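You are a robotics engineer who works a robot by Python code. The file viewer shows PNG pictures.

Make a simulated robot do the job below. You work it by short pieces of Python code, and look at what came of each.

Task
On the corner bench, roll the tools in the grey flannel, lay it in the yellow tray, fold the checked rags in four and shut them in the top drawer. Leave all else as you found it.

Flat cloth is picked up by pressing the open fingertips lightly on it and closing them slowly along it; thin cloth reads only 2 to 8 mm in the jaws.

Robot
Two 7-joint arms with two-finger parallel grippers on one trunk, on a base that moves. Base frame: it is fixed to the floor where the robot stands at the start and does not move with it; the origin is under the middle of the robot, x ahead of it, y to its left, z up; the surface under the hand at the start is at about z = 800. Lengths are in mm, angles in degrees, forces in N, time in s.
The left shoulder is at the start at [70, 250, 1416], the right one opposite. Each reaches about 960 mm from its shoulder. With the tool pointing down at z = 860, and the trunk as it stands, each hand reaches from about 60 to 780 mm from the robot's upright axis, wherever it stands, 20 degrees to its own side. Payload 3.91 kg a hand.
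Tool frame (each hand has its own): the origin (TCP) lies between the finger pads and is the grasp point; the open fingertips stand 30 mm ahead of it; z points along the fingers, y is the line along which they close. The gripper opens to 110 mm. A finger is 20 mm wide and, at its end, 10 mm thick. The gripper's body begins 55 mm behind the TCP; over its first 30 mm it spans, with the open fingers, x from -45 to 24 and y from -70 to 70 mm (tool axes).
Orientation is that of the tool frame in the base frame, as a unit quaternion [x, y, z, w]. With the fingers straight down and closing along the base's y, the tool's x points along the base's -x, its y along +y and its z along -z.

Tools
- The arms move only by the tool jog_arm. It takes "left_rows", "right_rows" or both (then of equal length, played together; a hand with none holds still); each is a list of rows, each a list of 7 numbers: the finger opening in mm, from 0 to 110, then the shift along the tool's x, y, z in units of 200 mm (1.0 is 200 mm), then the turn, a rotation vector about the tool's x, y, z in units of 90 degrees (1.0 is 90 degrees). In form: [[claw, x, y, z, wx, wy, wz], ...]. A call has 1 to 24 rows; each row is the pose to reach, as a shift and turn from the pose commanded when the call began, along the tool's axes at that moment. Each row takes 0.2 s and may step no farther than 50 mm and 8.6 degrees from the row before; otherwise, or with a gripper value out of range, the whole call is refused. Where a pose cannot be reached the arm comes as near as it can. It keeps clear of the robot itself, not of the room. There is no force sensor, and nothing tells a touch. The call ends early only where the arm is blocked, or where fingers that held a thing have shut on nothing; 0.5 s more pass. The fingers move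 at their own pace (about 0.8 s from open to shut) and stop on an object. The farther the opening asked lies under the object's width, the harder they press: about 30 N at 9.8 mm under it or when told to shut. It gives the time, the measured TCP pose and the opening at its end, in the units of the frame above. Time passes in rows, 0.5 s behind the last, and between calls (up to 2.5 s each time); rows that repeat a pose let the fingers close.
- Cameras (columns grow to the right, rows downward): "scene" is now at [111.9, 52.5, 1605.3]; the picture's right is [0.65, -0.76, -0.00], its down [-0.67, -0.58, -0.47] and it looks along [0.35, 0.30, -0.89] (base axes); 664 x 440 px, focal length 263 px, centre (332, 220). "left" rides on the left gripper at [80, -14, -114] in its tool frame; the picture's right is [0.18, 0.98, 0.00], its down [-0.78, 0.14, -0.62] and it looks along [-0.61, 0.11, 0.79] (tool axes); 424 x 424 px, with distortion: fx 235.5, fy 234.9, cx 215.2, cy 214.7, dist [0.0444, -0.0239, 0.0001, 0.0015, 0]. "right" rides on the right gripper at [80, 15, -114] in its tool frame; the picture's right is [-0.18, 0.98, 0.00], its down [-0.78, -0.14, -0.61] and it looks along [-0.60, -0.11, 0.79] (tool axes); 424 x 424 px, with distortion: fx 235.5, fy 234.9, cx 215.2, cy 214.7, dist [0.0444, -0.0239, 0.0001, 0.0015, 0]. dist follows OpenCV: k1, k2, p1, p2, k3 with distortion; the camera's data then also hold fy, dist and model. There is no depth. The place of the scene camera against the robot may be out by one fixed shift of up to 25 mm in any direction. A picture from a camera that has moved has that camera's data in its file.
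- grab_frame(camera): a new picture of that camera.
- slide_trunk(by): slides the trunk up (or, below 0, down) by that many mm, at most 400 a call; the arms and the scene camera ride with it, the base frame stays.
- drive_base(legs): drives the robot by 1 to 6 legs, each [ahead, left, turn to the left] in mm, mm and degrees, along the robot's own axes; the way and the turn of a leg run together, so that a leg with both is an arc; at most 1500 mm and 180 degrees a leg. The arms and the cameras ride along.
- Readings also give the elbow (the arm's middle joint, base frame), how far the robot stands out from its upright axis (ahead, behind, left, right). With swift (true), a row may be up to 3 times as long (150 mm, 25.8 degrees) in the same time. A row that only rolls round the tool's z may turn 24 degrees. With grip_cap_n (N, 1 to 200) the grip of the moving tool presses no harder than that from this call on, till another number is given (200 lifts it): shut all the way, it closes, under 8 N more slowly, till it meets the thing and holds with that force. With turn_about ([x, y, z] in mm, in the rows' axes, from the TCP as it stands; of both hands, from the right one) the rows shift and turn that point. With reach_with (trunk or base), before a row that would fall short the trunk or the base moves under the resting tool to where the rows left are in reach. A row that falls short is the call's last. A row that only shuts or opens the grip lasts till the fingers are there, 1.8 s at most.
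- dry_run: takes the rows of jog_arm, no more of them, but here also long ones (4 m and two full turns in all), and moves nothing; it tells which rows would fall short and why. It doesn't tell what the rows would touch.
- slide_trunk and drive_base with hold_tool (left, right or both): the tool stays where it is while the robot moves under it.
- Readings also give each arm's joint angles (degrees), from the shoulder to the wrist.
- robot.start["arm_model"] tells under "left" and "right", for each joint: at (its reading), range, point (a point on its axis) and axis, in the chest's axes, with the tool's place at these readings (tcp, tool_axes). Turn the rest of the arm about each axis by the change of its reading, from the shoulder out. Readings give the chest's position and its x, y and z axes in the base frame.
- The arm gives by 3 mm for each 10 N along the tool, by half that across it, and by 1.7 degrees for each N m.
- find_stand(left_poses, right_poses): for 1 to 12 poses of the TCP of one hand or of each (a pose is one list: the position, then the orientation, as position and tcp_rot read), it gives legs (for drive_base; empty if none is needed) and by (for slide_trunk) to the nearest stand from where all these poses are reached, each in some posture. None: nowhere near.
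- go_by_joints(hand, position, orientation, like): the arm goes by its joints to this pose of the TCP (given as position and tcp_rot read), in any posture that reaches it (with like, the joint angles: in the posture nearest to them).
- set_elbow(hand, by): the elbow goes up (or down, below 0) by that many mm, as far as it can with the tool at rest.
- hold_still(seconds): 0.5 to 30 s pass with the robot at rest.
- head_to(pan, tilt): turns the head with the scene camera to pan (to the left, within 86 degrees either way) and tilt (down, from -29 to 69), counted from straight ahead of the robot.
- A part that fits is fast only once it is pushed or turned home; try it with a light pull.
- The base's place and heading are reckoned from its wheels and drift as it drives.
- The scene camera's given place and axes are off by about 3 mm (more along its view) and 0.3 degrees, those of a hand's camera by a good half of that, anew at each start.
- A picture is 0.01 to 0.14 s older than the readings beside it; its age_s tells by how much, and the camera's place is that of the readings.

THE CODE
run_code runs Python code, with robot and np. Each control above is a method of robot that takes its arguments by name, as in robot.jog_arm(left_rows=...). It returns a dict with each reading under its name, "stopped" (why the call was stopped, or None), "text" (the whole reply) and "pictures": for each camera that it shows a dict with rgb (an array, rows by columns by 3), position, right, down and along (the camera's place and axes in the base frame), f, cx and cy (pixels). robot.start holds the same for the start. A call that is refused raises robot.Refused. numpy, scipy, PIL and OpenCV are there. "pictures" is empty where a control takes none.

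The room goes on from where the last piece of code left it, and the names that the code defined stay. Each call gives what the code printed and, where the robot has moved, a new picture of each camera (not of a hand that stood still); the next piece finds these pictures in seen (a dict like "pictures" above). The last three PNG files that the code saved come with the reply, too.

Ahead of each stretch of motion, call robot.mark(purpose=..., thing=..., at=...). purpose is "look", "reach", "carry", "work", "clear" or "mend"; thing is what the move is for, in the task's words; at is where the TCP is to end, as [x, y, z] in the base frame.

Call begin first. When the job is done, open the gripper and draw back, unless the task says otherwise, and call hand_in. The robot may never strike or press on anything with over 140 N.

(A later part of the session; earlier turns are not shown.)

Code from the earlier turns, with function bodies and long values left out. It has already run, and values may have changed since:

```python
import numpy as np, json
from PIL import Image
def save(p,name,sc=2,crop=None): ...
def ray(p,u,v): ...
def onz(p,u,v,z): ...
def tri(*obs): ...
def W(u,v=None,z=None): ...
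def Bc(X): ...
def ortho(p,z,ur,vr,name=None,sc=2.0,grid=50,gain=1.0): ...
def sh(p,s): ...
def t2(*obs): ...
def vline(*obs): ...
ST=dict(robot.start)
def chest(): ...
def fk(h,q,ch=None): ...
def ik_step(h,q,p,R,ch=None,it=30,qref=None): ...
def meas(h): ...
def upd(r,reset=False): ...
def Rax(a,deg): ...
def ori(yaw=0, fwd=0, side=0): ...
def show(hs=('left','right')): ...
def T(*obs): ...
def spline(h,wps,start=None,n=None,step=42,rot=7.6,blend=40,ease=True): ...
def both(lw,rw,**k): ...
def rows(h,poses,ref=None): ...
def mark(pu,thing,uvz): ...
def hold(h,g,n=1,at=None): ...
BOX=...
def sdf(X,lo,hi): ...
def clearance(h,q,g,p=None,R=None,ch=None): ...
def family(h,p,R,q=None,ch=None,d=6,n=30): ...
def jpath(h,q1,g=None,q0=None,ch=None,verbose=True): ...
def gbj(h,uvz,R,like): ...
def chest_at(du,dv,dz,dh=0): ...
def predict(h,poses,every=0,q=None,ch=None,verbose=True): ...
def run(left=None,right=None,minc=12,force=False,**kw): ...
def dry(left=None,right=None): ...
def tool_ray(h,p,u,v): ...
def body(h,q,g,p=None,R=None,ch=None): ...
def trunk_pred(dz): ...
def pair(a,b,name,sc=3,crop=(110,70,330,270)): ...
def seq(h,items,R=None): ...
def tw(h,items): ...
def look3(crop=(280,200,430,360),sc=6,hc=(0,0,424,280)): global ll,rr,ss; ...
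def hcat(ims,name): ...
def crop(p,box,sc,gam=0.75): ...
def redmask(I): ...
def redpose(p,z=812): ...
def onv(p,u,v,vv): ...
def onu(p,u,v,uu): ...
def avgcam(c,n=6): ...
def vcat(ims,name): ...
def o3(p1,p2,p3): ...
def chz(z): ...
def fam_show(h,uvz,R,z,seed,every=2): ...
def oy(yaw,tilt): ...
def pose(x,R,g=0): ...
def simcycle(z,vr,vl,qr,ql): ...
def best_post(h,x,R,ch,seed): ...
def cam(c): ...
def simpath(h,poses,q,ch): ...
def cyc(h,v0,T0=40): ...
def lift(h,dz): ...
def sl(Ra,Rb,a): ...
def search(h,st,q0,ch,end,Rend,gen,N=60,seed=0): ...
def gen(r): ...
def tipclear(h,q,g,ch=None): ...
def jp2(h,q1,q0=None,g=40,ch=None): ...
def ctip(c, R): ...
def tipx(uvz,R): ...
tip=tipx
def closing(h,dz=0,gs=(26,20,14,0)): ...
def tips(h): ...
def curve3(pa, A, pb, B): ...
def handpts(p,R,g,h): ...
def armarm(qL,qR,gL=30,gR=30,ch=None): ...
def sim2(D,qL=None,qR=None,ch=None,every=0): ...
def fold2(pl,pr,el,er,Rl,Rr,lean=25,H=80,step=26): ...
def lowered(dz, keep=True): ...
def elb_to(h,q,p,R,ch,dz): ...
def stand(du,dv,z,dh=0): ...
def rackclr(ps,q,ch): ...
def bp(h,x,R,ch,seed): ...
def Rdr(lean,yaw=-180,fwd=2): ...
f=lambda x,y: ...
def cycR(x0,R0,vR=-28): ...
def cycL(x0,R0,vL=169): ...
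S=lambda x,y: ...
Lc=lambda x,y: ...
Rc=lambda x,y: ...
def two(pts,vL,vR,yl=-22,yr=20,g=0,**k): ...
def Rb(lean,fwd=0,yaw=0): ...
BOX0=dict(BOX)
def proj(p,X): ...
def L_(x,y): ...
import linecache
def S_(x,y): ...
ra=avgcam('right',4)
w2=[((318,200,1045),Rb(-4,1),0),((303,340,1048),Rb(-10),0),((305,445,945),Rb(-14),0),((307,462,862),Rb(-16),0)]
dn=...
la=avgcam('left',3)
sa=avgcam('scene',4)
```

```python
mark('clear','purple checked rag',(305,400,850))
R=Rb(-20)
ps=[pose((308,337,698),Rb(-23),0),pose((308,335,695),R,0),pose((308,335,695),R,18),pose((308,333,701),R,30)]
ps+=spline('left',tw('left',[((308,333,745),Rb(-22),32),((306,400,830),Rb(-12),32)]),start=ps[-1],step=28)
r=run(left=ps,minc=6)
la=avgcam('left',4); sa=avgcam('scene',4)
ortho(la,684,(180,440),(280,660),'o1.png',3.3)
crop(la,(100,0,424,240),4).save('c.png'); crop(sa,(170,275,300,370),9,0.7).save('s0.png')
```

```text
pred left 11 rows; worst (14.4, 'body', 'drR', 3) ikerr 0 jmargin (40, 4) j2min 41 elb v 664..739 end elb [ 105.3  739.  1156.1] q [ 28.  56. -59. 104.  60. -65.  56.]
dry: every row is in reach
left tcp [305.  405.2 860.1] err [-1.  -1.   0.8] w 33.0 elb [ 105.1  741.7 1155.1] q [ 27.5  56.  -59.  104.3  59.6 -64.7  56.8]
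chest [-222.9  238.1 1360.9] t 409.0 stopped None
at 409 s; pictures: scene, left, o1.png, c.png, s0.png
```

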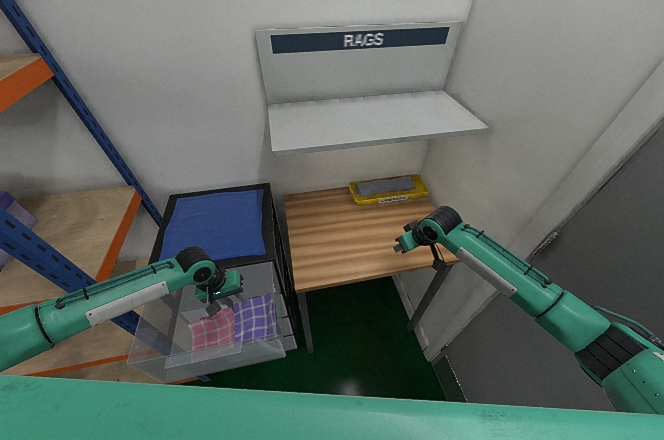

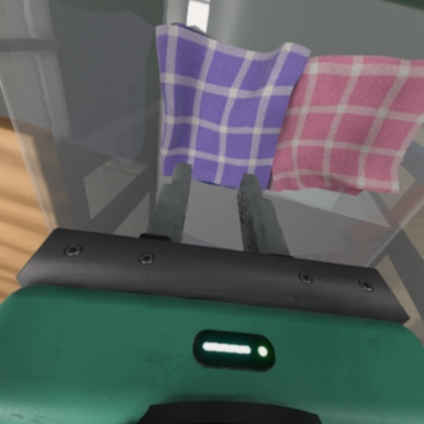

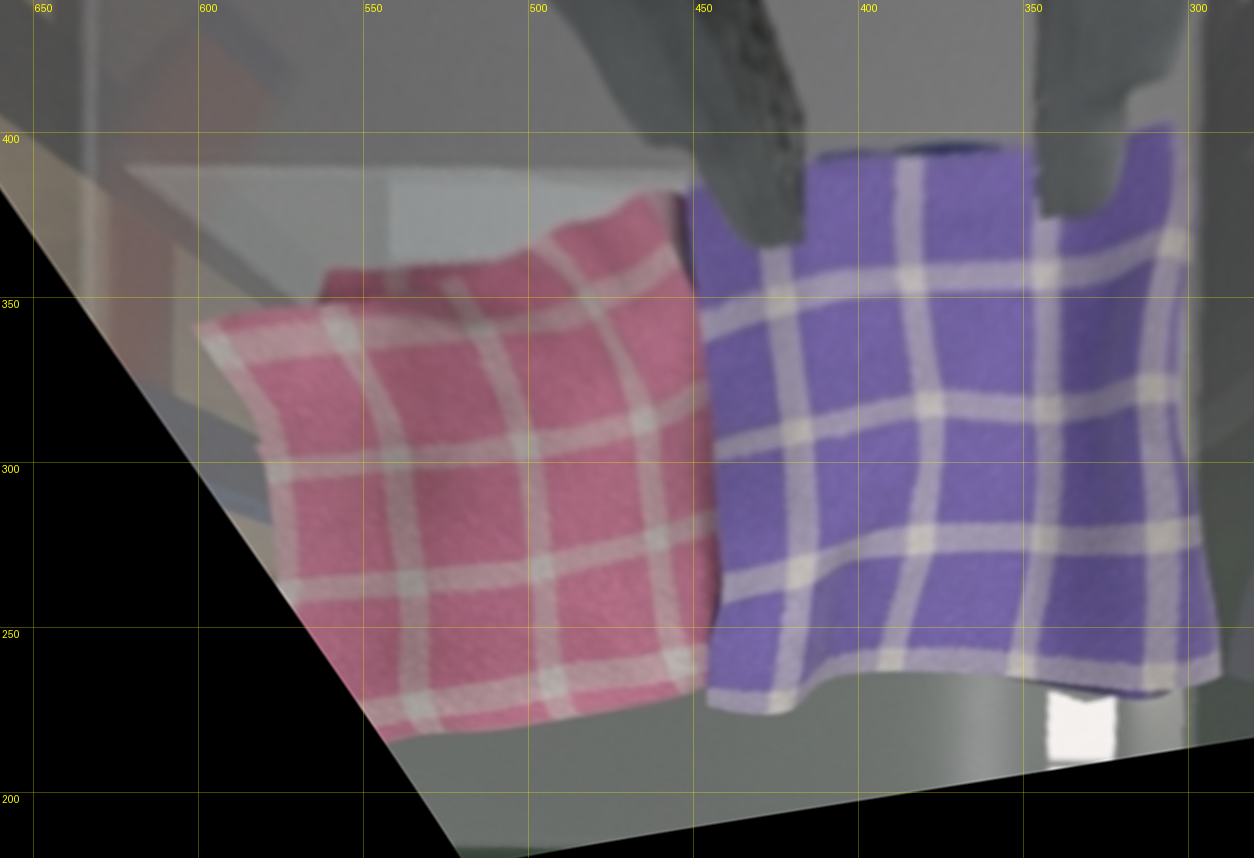

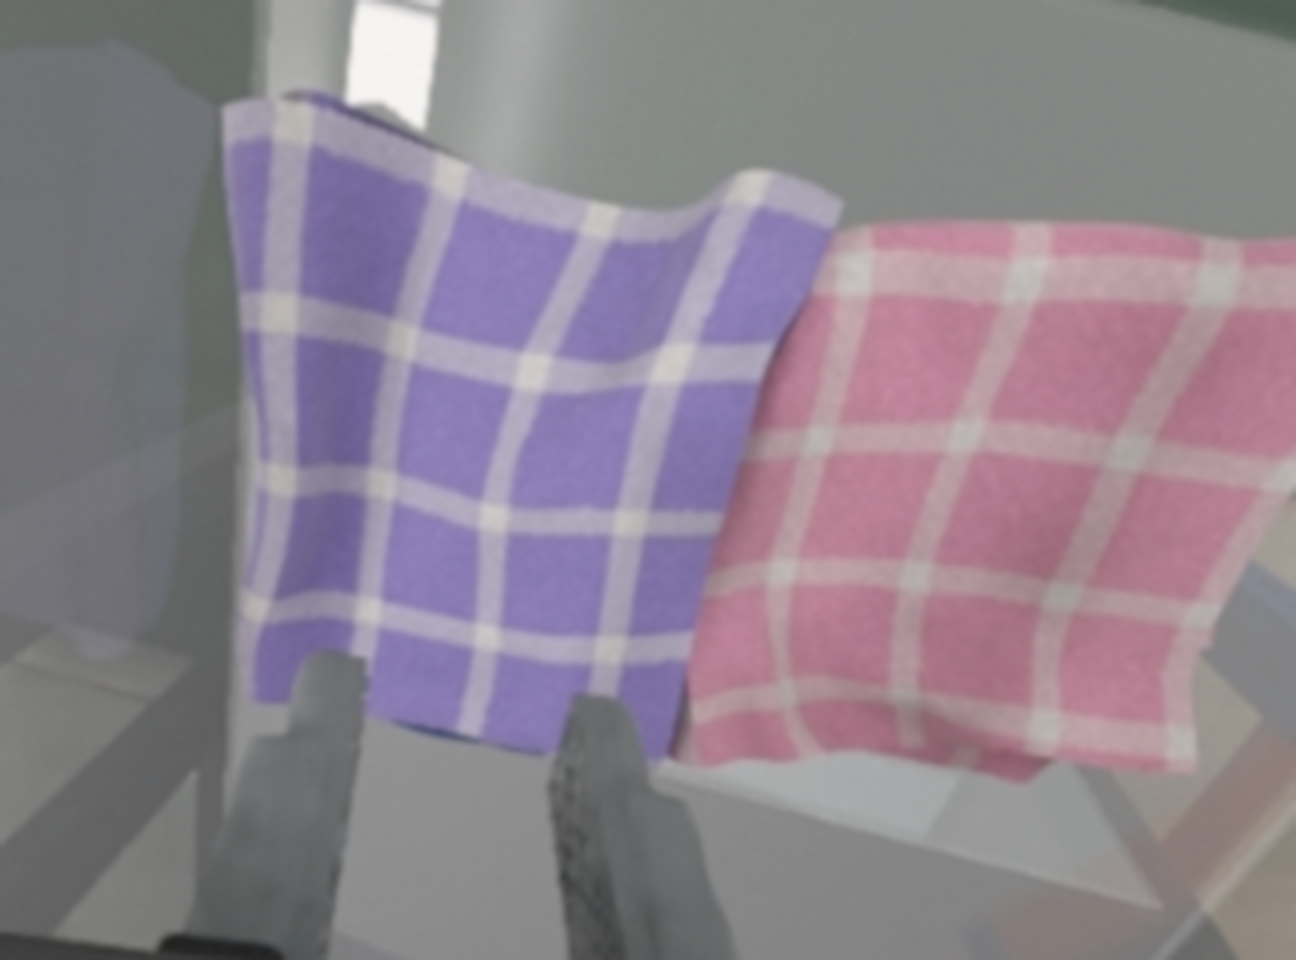

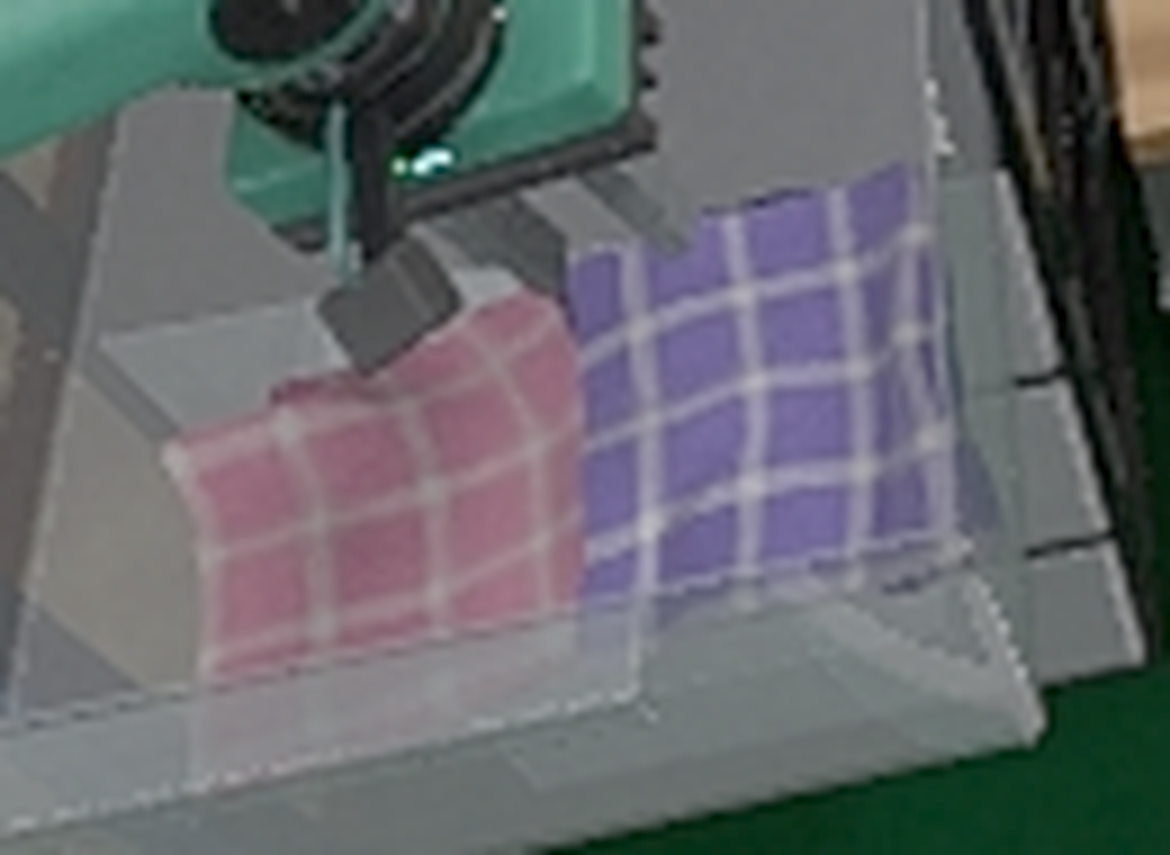

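```python
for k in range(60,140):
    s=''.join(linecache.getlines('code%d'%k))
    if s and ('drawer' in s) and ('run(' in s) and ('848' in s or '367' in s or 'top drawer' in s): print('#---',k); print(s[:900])
sa=avgcam('scene',8); crop(sa,(110,250,320,400),6,0.75).save('s0.png')
print(chest(), Bc(fk('left',np.array(ST['left_joint angles']))[2][1]))
```

```text
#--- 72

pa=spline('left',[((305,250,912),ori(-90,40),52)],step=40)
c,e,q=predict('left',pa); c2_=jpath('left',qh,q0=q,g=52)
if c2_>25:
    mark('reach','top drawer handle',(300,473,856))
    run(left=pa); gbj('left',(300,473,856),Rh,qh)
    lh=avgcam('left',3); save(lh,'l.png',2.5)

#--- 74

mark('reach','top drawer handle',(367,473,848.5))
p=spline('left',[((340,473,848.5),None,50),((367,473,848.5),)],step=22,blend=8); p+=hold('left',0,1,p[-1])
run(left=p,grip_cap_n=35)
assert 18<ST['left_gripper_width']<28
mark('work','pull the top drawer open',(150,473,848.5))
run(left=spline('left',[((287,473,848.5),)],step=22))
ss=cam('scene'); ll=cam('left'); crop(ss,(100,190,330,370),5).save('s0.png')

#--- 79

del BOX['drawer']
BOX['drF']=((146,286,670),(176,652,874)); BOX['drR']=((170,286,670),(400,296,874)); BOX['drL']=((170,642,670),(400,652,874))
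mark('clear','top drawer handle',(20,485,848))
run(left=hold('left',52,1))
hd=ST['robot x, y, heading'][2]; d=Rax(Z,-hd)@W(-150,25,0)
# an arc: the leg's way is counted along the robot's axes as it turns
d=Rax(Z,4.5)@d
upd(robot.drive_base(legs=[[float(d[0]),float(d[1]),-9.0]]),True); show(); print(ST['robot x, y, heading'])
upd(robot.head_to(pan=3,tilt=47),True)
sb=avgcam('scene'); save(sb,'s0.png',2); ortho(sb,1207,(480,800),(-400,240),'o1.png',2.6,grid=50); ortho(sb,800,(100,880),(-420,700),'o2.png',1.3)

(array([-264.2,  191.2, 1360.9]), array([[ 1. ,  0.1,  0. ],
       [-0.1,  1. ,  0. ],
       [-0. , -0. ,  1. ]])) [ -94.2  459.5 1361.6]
at 409 s; pictures: s0.png
```

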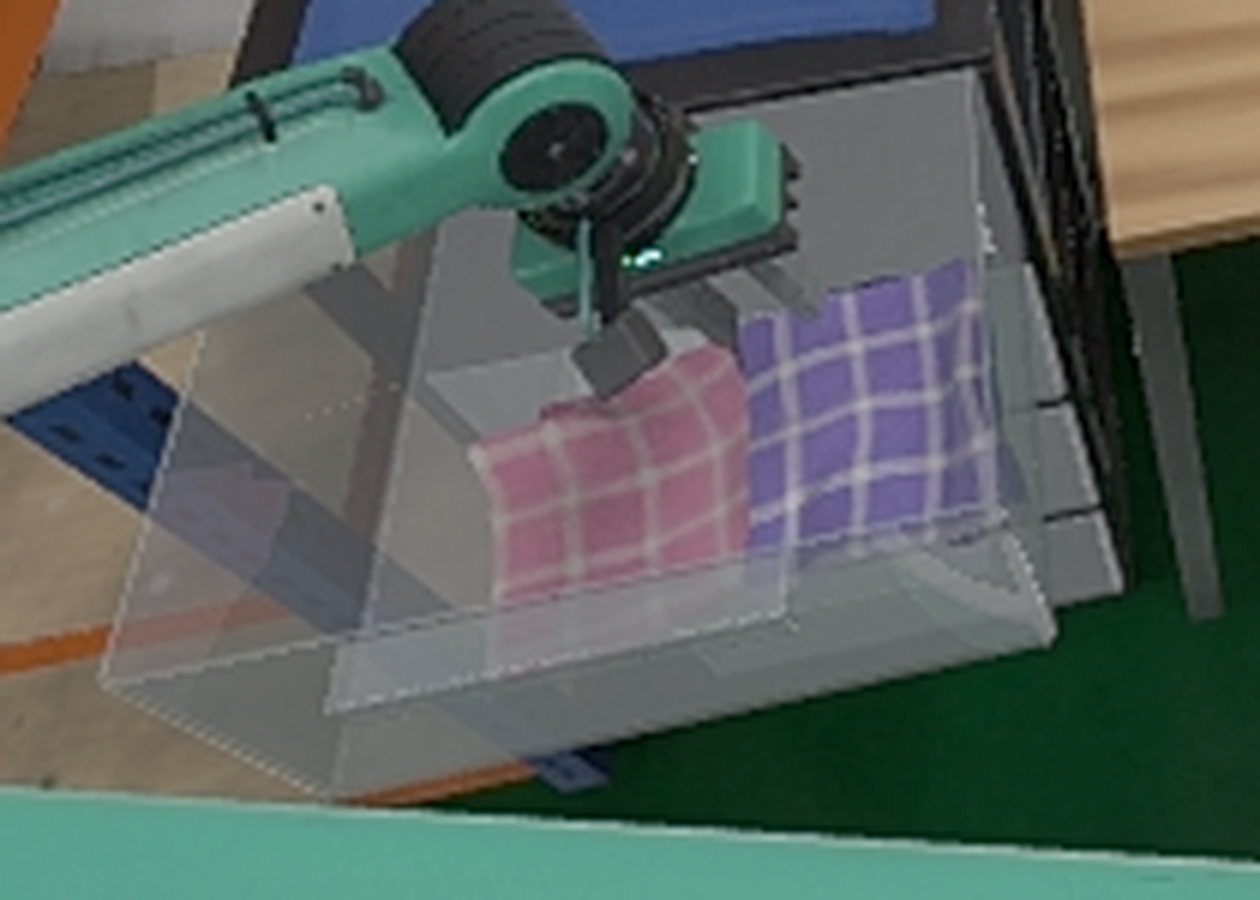

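```python
def S_(x,y): return (110+x/6-.5,250+y/6-.5)
for n,p_,z in (('lipL',(325,712),860),('lipR',(788,613),860),('rimL',(105,682),868),('rimR',(1003,512),868)):
    print(n,Bc(onz(sa,*S_(*p_),z)))
Rp=ori(0,42,0)
wa=[((285,430,905),ori(0,8,-6),20),((170,464,925),ori(0,28,0),0),((118,468,875),Rp,0),((120,468,843),Rp,0)]
pa=spline('left',tw('left',wa),step=36)
c,e,q=predict('left',pa,every=2)
B1=dict(BOX); 
for k in ('drF','drR','drL','drFloor'): BOX.pop(k)
pb=spline('left',tw('left',[((372,468,843),Rp,0)]),start=pa[-1],step=26)
predict('left',pb,q=q,every=3)
BOX.update(B1); print(dry(pa,None))
```

```text
lipL [150.9 571.5 860. ]
lipR [149.6 388.3 860. ]
rimL [178.6 657.2 868. ]
rimR [169.  295.5 868. ]
  left 1 tcp [290.2 422.8 905.5] elb [  96.4  764.  1184.4] q [ 27.  62. -58. 114.  54. -68.  64.] (94.3, 'body', 'cab')
  left 3 tcp [249.1 440.9 938.6] elb [  74.9  791.1 1213.9] q [ 24.  68. -59. 127.  42. -70.  75.] (114.6, 'body', 'drF')
  left 5 tcp [187.2 456.2 947. ] elb [  47.1  810.2 1229.6] q [ 15.  72. -62. 138.  18. -72.  89.] (112.8, 'body', 'drF')
  left 7 tcp [132.4 465.6 929.2] elb [  18.9  814.2 1213.9] q [  3.  71. -69. 141. -10. -76. 100.] (108.5, 'body', 'drF')
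  left 9 tcp [ 99.  468.  879.8] elb [  -8.8  804.3 1176.6] q [ -4.  65. -74. 133. -32. -77. 108.] (91.8, 'body', 'drF')
 pred left 11 rows; worst (63.3, 'body', 'cab', 0) ikerr 0 jmargin (3, 4) j2min 58 elb v 749..814 end elb [ -10.2  800.9 1169.7] q [ -4.  64. -74. 131. -33. -76. 108.]
  left 2 tcp [165.1 468.  865.3] elb [  12.5  797.7 1175.5] q [  2.  65. -70. 128. -23. -71. 105.] (240.7, 'body', 'cab')
  left 5 tcp [240.3 468.  865.3] elb [  36.5  789.7 1176.3] q [ 10.  64. -67. 122. -13. -65.  99.] (167.5, 'body', 'cab')
  left 8 tcp [315.6 468.  865.3] elb [  60.9  776.1 1171.5] q [ 17.  62. -65. 115.  -4. -60.  93.] (97.5, 'body', 'cab')
 pred left 11 rows; worst (67.7, 'body', 'cab', 10) ikerr 0 jmargin (14, 4) j2min 61 elb v 767..800 end elb [  73.6  767.4 1168. ] q [ 20.  61. -64. 110.  -0. -57.  89.]
dry: every row is in reach
True
at 409 s; pictures: scene
```

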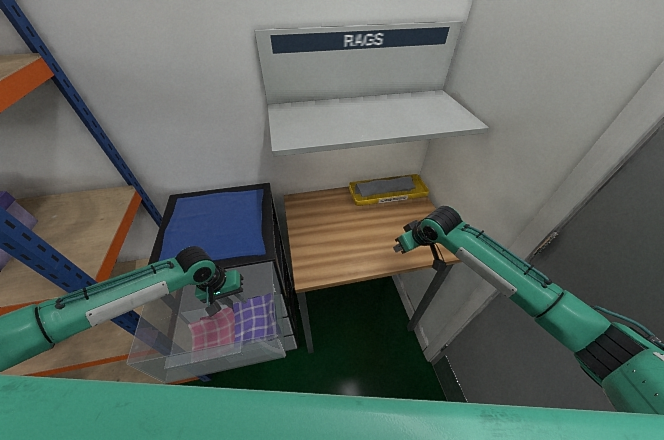

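```python
Rp=ori(0,33,0)
wa=[((280,430,895),ori(0,5,-6),20),((155,466,900),ori(0,17,0),0),((122,470,876),ori(0,28,0),0),((124,470,843),Rp,0)]
pa=spline('left',tw('left',wa),step=34,blend=25)
c,e,q=predict('left',pa,every=2)
print([np.round(Bc(p+30*R[:,2]))[[0,2]].tolist() for p,R,g in pa])
if predict.ok:
    mark('reach','top drawer',tip((124,470,843),Rp))
    run(left=pa)
    la=avgcam('left',5); crop(la,(0,0,424,260),3.3,0.9).save('c.png')
```

```text
left 1 tcp [286.4 424.6 904.1] elb [  96.9  763.8 1184.6] q [ 28.  62. -58. 114.  56. -69.  63.] (94.5, 'body', 'cab')
  left 3 tcp [237.5 443.1 925.9] elb [  75.1  789.7 1210.8] q [ 24.  67. -60. 126.  45. -70.  73.] (102.9, 'body', 'drF')
  left 5 tcp [174.3 459.  927.8] elb [  50.2  807.9 1226.8] q [ 16.  72. -63. 135.  28. -71.  85.] (100.2, 'body', 'drF')
  left 7 tcp [118.2 468.9 909.3] elb [  21.9  814.2 1216.3] q [  5.  71. -69. 139.  -0. -73.  97.] (104.5, 'body', 'drF')
  left 9 tcp [107.7 470.  868.2] elb [   3.8  805.7 1185.7] q [ -1.  67. -72. 133. -18. -72. 103.] (71.6, 'body', 'drF')
 pred left 10 rows; worst (63.7, 'body', 'cab', 0) ikerr 0 jmargin (5, 4) j2min 58 elb v 749..814 end elb [   3.8  805.7 1185.7] q [ -1.  67. -72. 133. -18. -72. 103.]
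[[299.0, 847.0], [288.0, 874.0], [271.0, 893.0], [242.0, 896.0], [212.0, 898.0], [182.0, 899.0], [153.0, 896.0], [131.0, 882.0], [123.0, 857.0], [124.0, 843.0]]
 pred left 10 rows; worst (63.7, 'body', 'cab', 0) ikerr 0 jmargin (5, 4) j2min 58 elb v 749..814 end elb [   3.8  805.7 1185.7] q [ -1.  67. -72. 133. -18. -72. 103.]
dry: every row is in reach
left tcp [106.9 468.9 868.7] err [-0.7 -1.1  0.5] w 0.0 elb [   3.  807. 1181.] q [ -0.9  66.2 -71.8 133.  -17.9 -72.9 103.2]
chest [-223.8  238.6 1359.8] t 411.4 stopped None
at 411 s; pictures: scene, left, c.png
```

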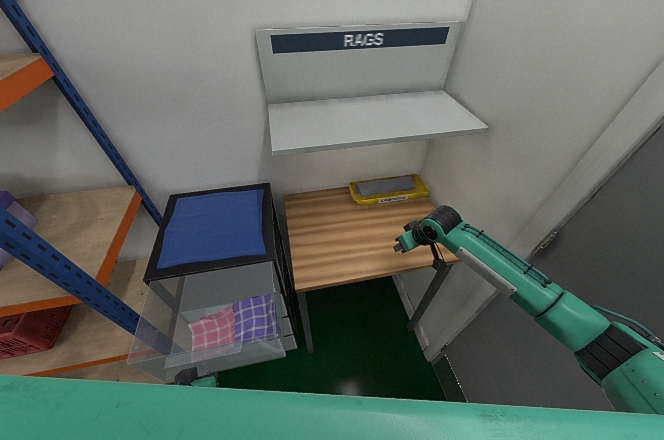

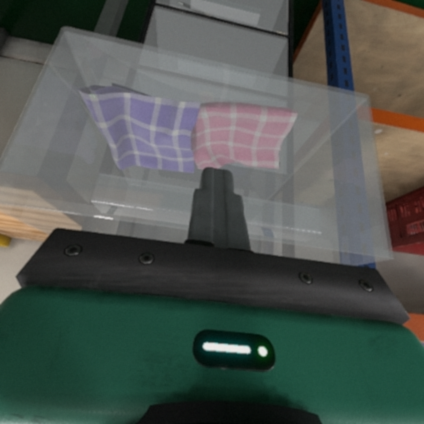

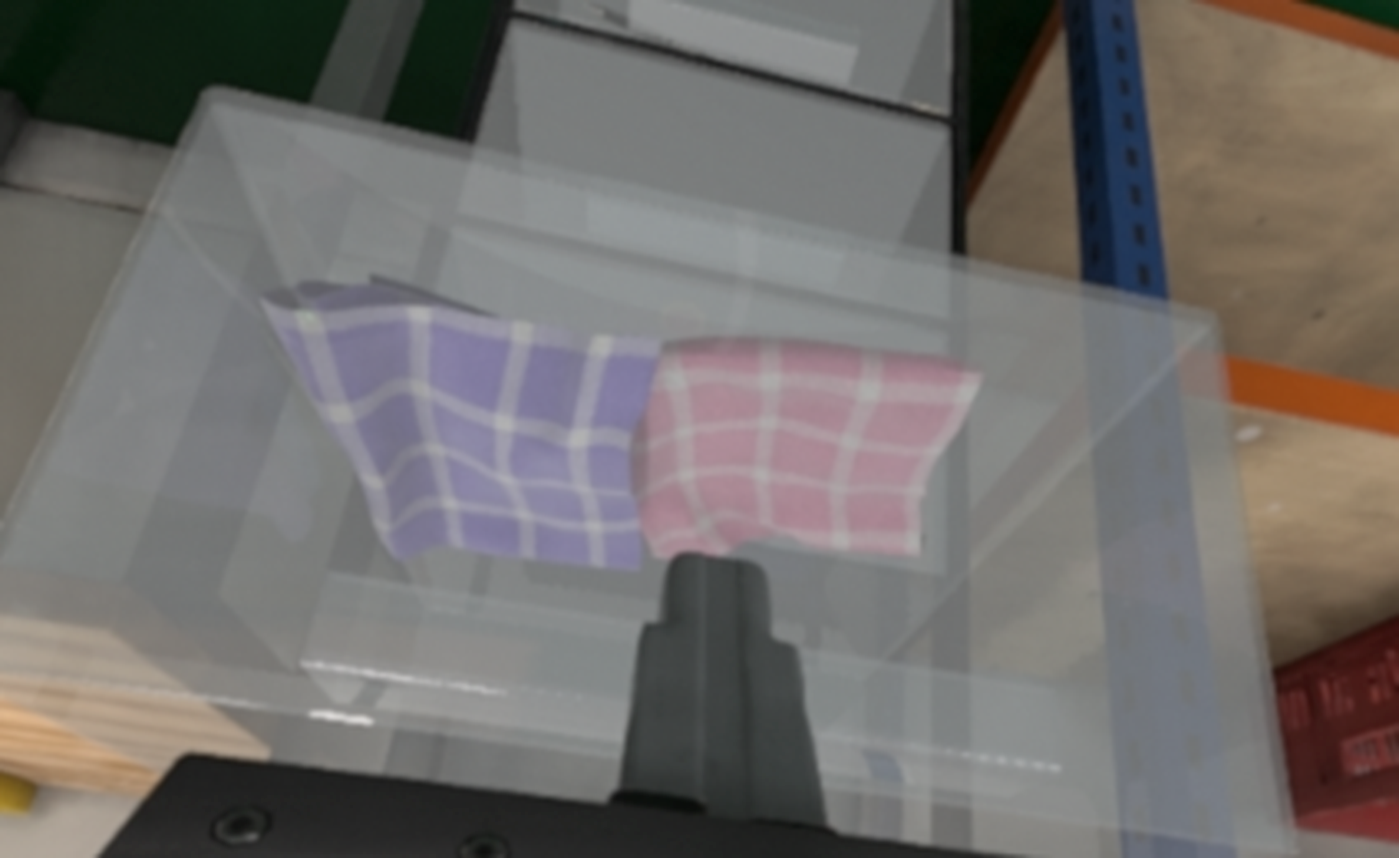

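```python
sa=avgcam('scene',10); la=avgcam('left',8)
def enh(I):
    a=np.asarray(I).astype(float); lo,hi=np.percentile(a,1),np.percentile(a,99.5); return Image.fromarray(np.clip((a-lo)/(hi-lo)*255,0,255).astype(np.uint8))
enh(crop(la,(70,70,310,190),6.5)).save('c.png'); enh(crop(sa,(180,285,290,360),14)).save('s0.png')
```

```text
at 411 s; pictures: c.png, s0.png
```

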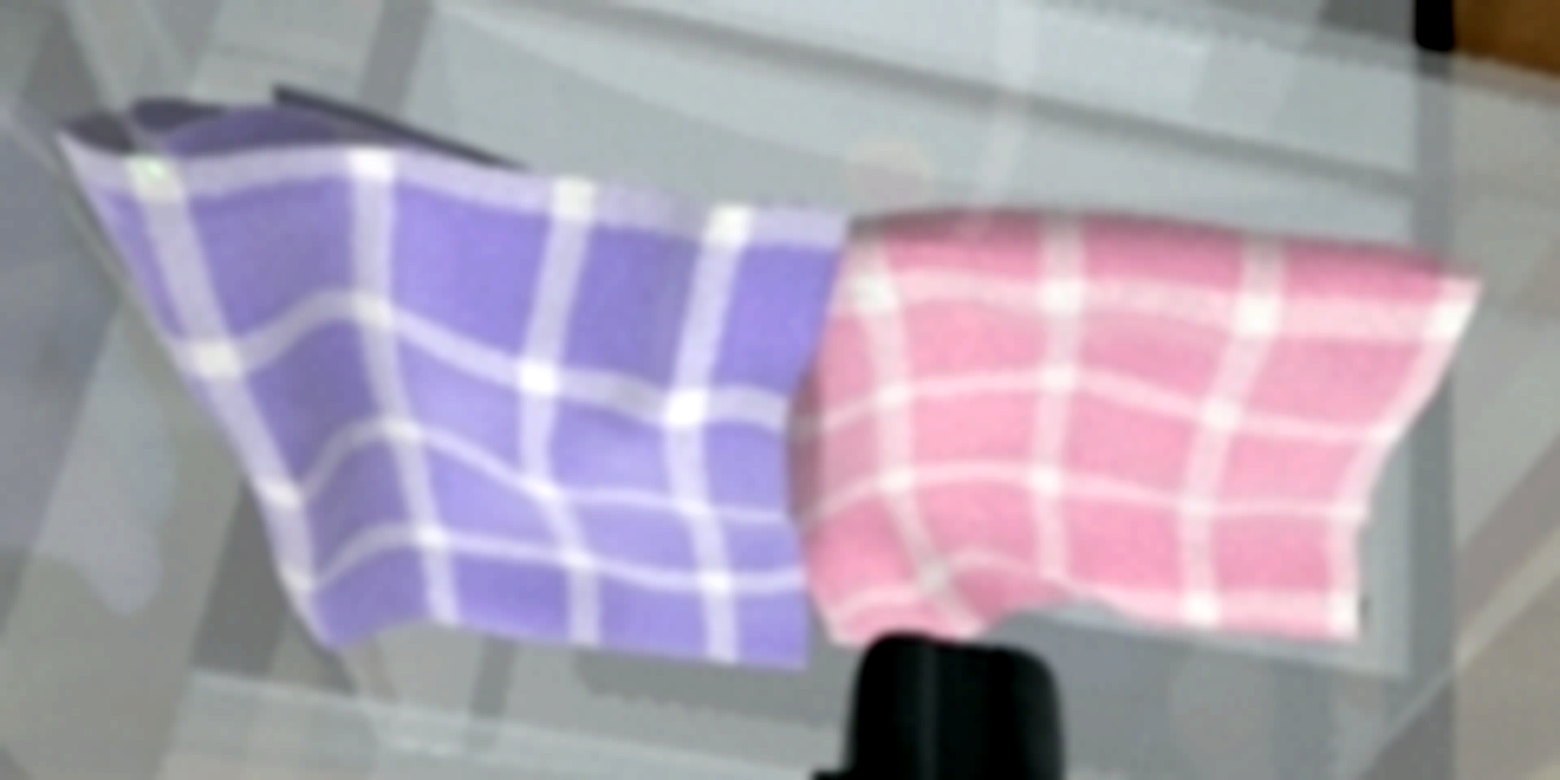

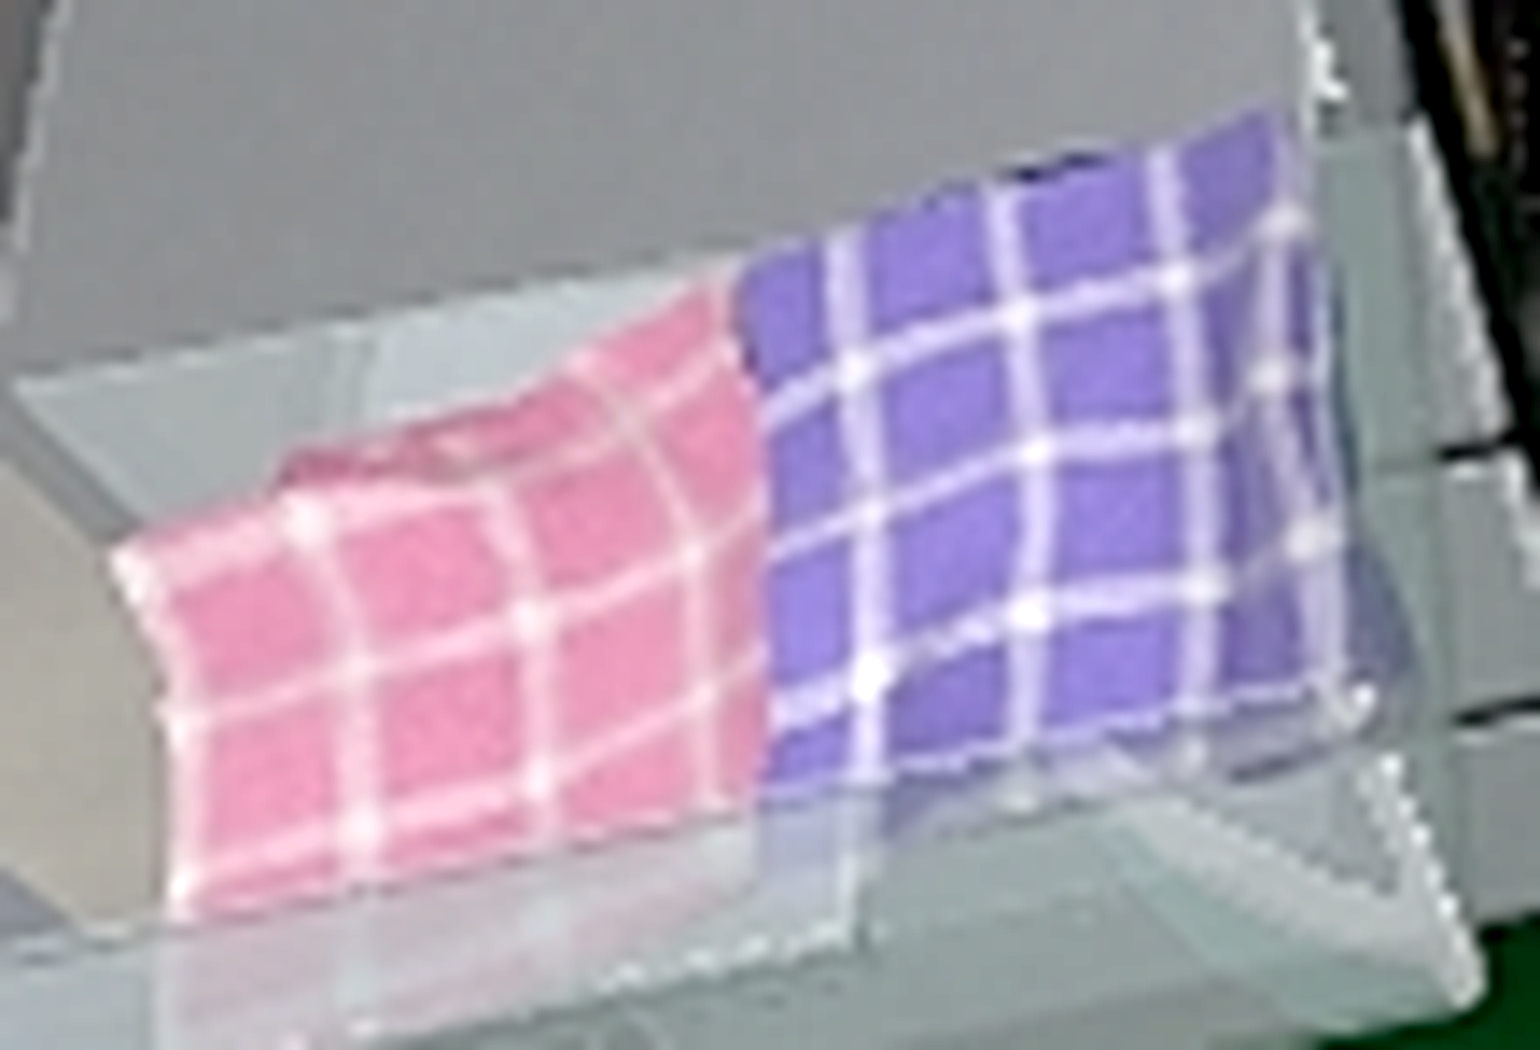

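```python
def S_(x,y): return (180+x/14-.5,285+y/14-.5)
def L_(x,y): return (70+x/6.5-.5,70+y/6.5-.5)
sb=dict(sa); sb['position']=np.array(sa['position'])+W((0,-9,0))-W((0,0,0))
P={'purple':[((865,680),(685,408)),((1028,610),(538,378)),((1205,588),(372,312)),((1310,540),(212,360)),
             ((870,513),(695,507)),((1035,448),(545,490)),((1198,428),(402,430)),((1270,372),(280,495)),
             ((852,368),(715,582)),((1017,315),(577,560)),((1178,275),(430,540)),((1283,220),(300,583)),((1020,790),(572,200)),((1190,755),(372,163))],
   'pink':[((358,825),(1257,315)),((538,780),(1062,295)),((707,690),(872,290)),((355,668),(1222,412)),((528,618),(1058,378)),((693,553),(893,395)),((305,522),(1200,607))]}
for k,v in P.items():
    print(k)
    for s_,l_ in v: print('  ',T((sb,*S_(*s_)),(la,*L_(*l_))))
```

```text
purple
   (array([258.6, 417.4, 709.3]), [0.0, 0.0])
   (array([271.6, 383.1, 698.7]), [0.2, 0.2])
   (array([273. , 344.5, 688. ]), [0.8, 0.8])
   (array([270.1, 316.5, 709.8]), [1.1, 1.1])
   (array([300.1, 418.4, 705.1]), [0.4, 0.4])
   (array([310. , 380.9, 701. ]), [0.6, 0.6])
   (array([312.1, 344.2, 689.8]), [0.8, 0.8])
   (array([310.2, 322.1, 715.1]), [0.4, 0.4])
   (array([339.1, 423.5, 701.2]), [0.5, 0.5])
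   (array([347.2, 385.4, 696.4]), [0.1, 0.1])
   (array([349.7, 346.2, 696.3]), [0.5, 0.5])
   (array([349. , 317.1, 715.7]), [0.8, 0.8])
   (array([238.2, 389.7, 679.5]), [0.5, 0.5])
   (array([237.2, 350.4, 681.2]), [0.5, 0.5])
pink
   (array([278.6, 551.5, 638.2]), [3.0, 3.0])
   (array([273.9, 503.3, 649.8]), [5.6, 5.6])
   (array([282.8, 460.6, 653.9]), [8.8, 8.8])
   (array([318.5, 556.4, 635.7]), [3.8, 3.8])
   (array([321.1, 512.7, 634.4]), [6.7, 6.7])
   (array([321.2, 468.5, 650.2]), [6.7, 6.7])
   (array([335.2, 555.5, 686.1]), [1.1, 1.1])
at 411 s; pictures: none, as the robot has not moved
```

```python
for k in ('drF','drR','drL','drFloor'): BOX.pop(k,None)
BOX['cab']=BOX0['cab']
mark('work','top drawer',tip((373,470,843),Rp))
us=[134,144,160,182,207,232,257,282,306,328,346,358,364]
run(left=[pose((u_,470,843),Rp,0) for u_ in us])
la=avgcam('left',4); sa=avgcam('scene',4); crop(la,(0,0,424,260),3,0.9).save('c.png'); crop(sa,(120,240,320,390),6,0.75).save('s0.png')
```

```text
pred left 13 rows; worst (64.7, 'body', 'cab', 12) ikerr 0 jmargin (12, 4) j2min 62 elb v 769..805 end elb [  80.   768.6 1174.8] q [ 23.  62. -63. 110.  15. -58.  80.]
dry: every row is in reach
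left tcp [347.  469.9 867.9] err [-0.6 -0.1 -0.3] w 0.0 elb [  80.6  771.  1175.2] q [ 22.6  61.7 -63.1 110.7  14.4 -58.4  80.7]
chest [-222.9  238.4 1360.6] t 415.0 stopped None
at 415 s; pictures: scene, left, c.png, s0.png
```

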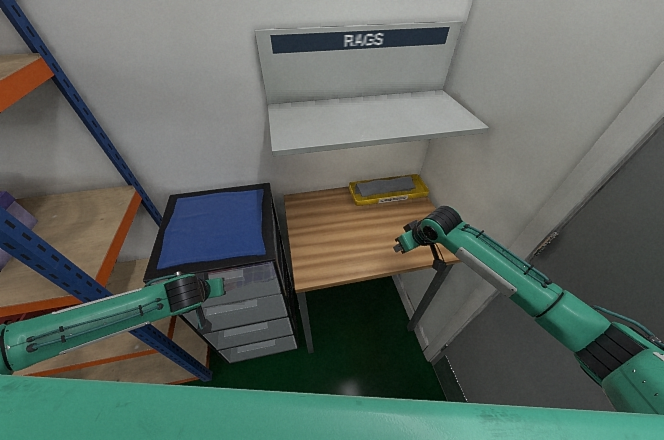

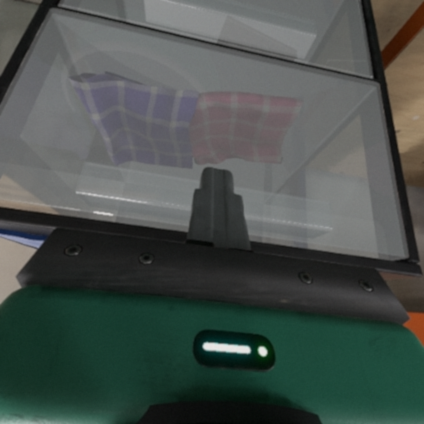

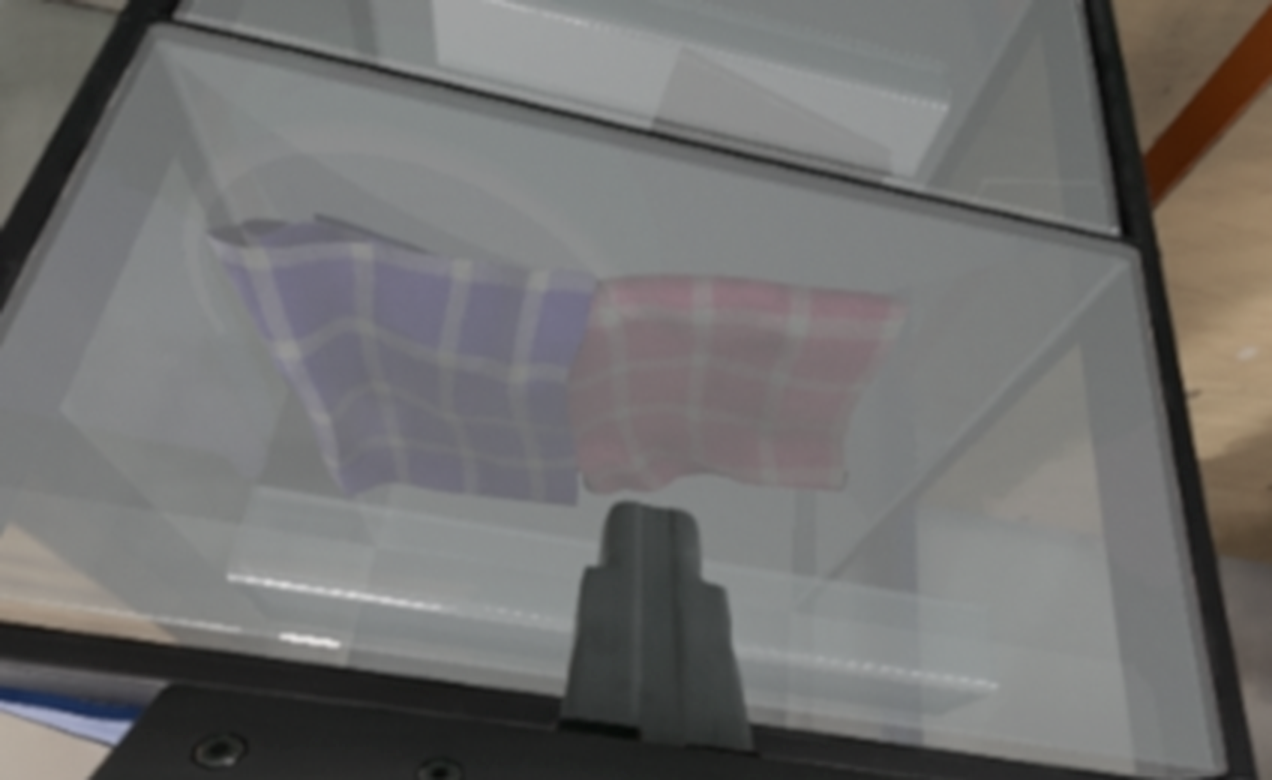

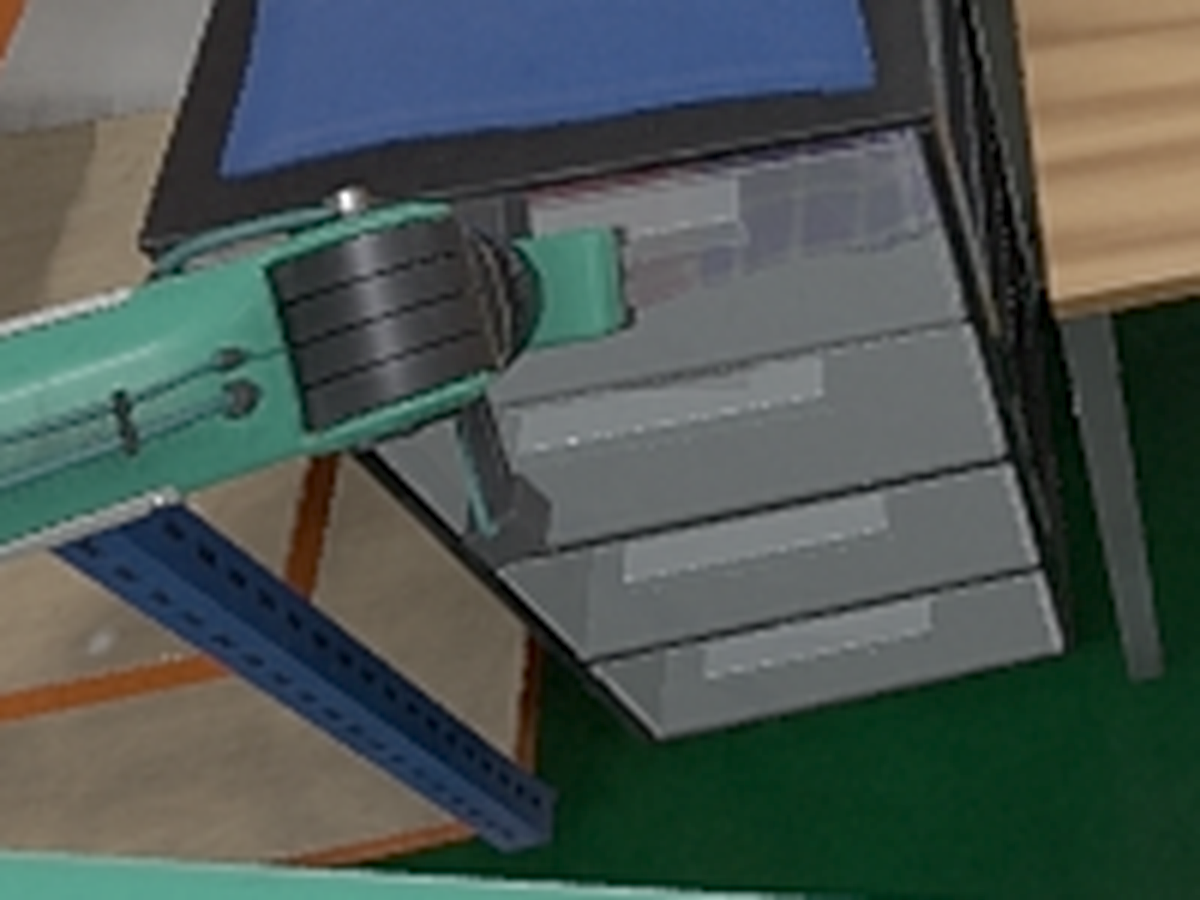

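```python
run(left=[pose((u_,470,843),Rp,0) for u_ in (369,373,375)])
la=avgcam('left',4); sa=avgcam('scene',4); crop(la,(0,0,424,260),3,0.9).save('c.png'); crop(sa,(120,240,320,390),6,0.75).save('s0.png')
```

```text
pred left 3 rows; worst (58.1, 'body', 'cab', 2) ikerr 0 jmargin (34, 4) j2min 61 elb v 766..767 end elb [  84.6  765.5 1174.2] q [ 24.  61. -63. 109.  16. -58.  79.]
dry: every row is in reach
left tcp [353.9 469.8 867.7] err [-4.7 -0.2 -0.5] w 0.0 elb [  83.2  768.2 1173.1] q [ 23.5  61.2 -63.  109.4  15.9 -58.2  79.3]
chest [-224.6  238.6 1360.7] t 415.9 stopped None
at 416 s; pictures: scene, left, c.png, s0.png
```

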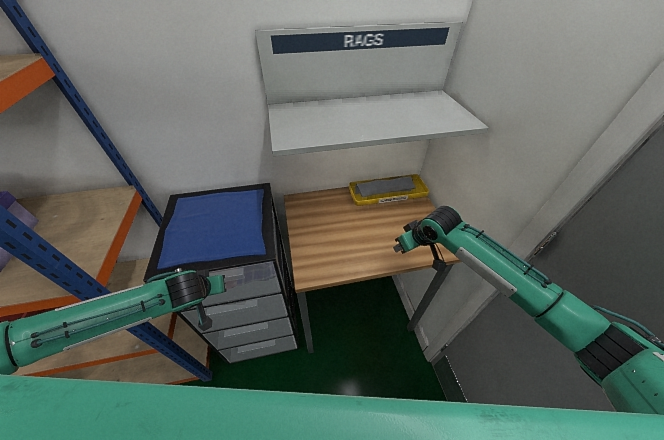

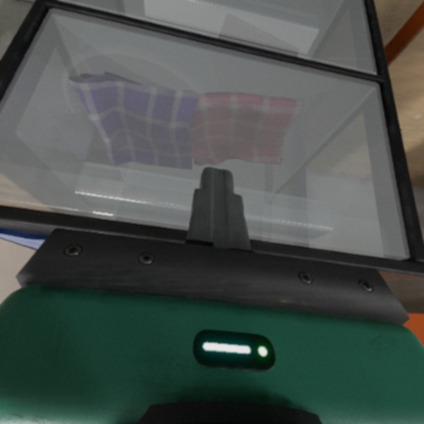

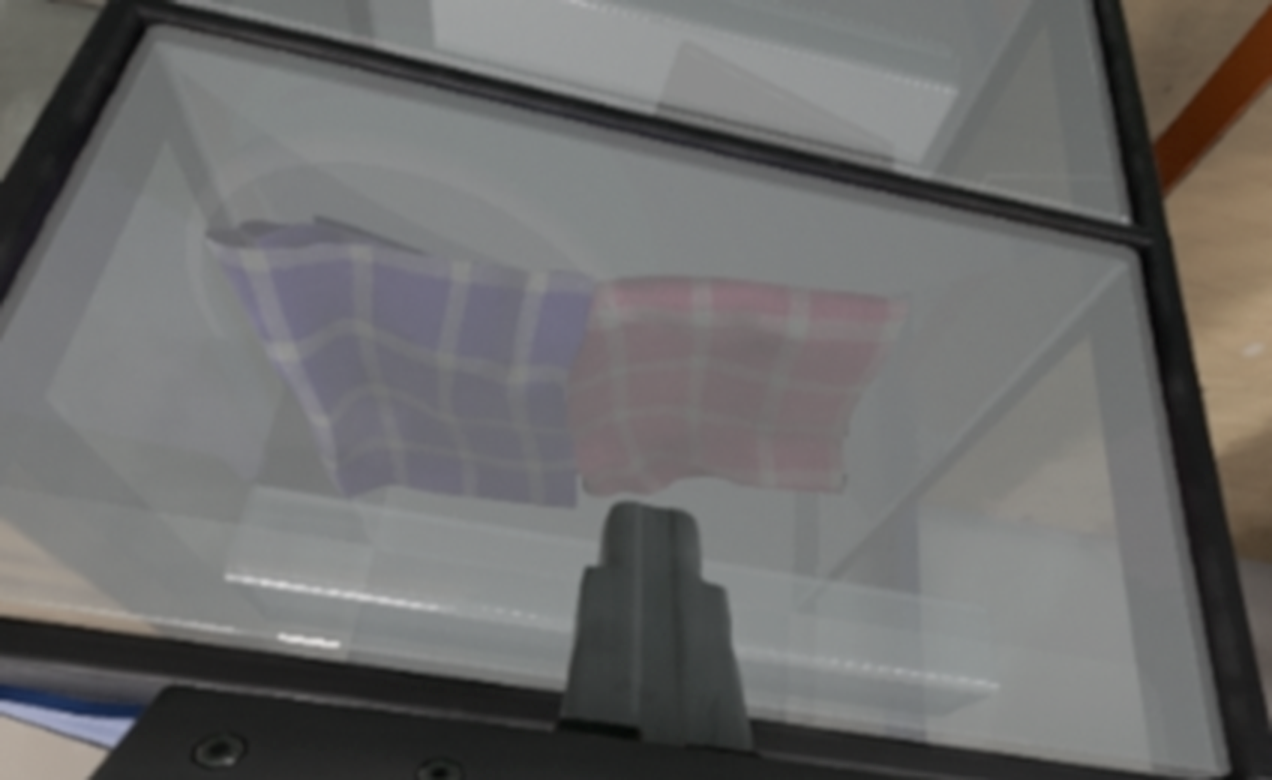

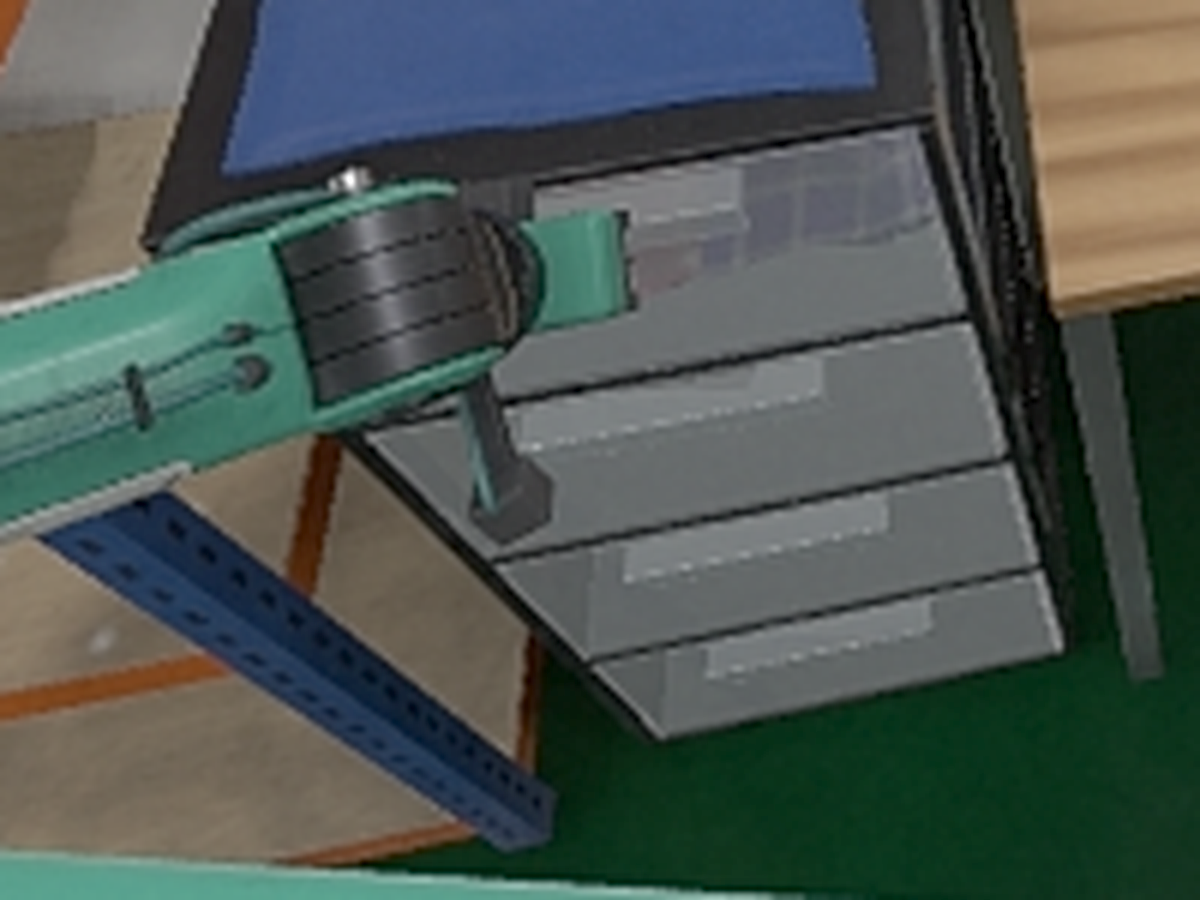

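```python
mark('clear','top drawer',tip((235,470,865),Rp))
run(left=spline('left',tw('left',[((335,470,845),Rp,10),((235,470,865),Rp,60)]),step=34))
sa=avgcam('scene',8); ra=avgcam('right',6); la=avgcam('left',4)
crop(sa,(0,0,664,420),2.2,0.8).save('s0.png')
hcat([crop(sa,(335,165,440,215),9,0.8),crop(sa,(0,170,90,290),3.75,0.7)],'a.png')
crop(la,(0,0,424,260),3,0.9).save('c.png')
```

```text
pred left 6 rows; worst (69.3, 'body', 'cab', 0) ikerr 0 jmargin (16, 4) j2min 62 elb v 771..801 end elb [  39.2  800.9 1200.2] q [ 11.  68. -66. 128.   1. -67.  93.]
dry: every row is in reach
left tcp [217.9 469.7 890. ] err [-0.7 -0.3 -0.2] w 60.2 elb [  40.8  802.1 1196.9] q [ 11.2  67.8 -65.7 128.5   0.6 -67.5  93.4]
chest [-223.1  238.8 1360. ] t 417.5 stopped None
at 417 s; pictures: scene, left, s0.png, a.png, c.png
```

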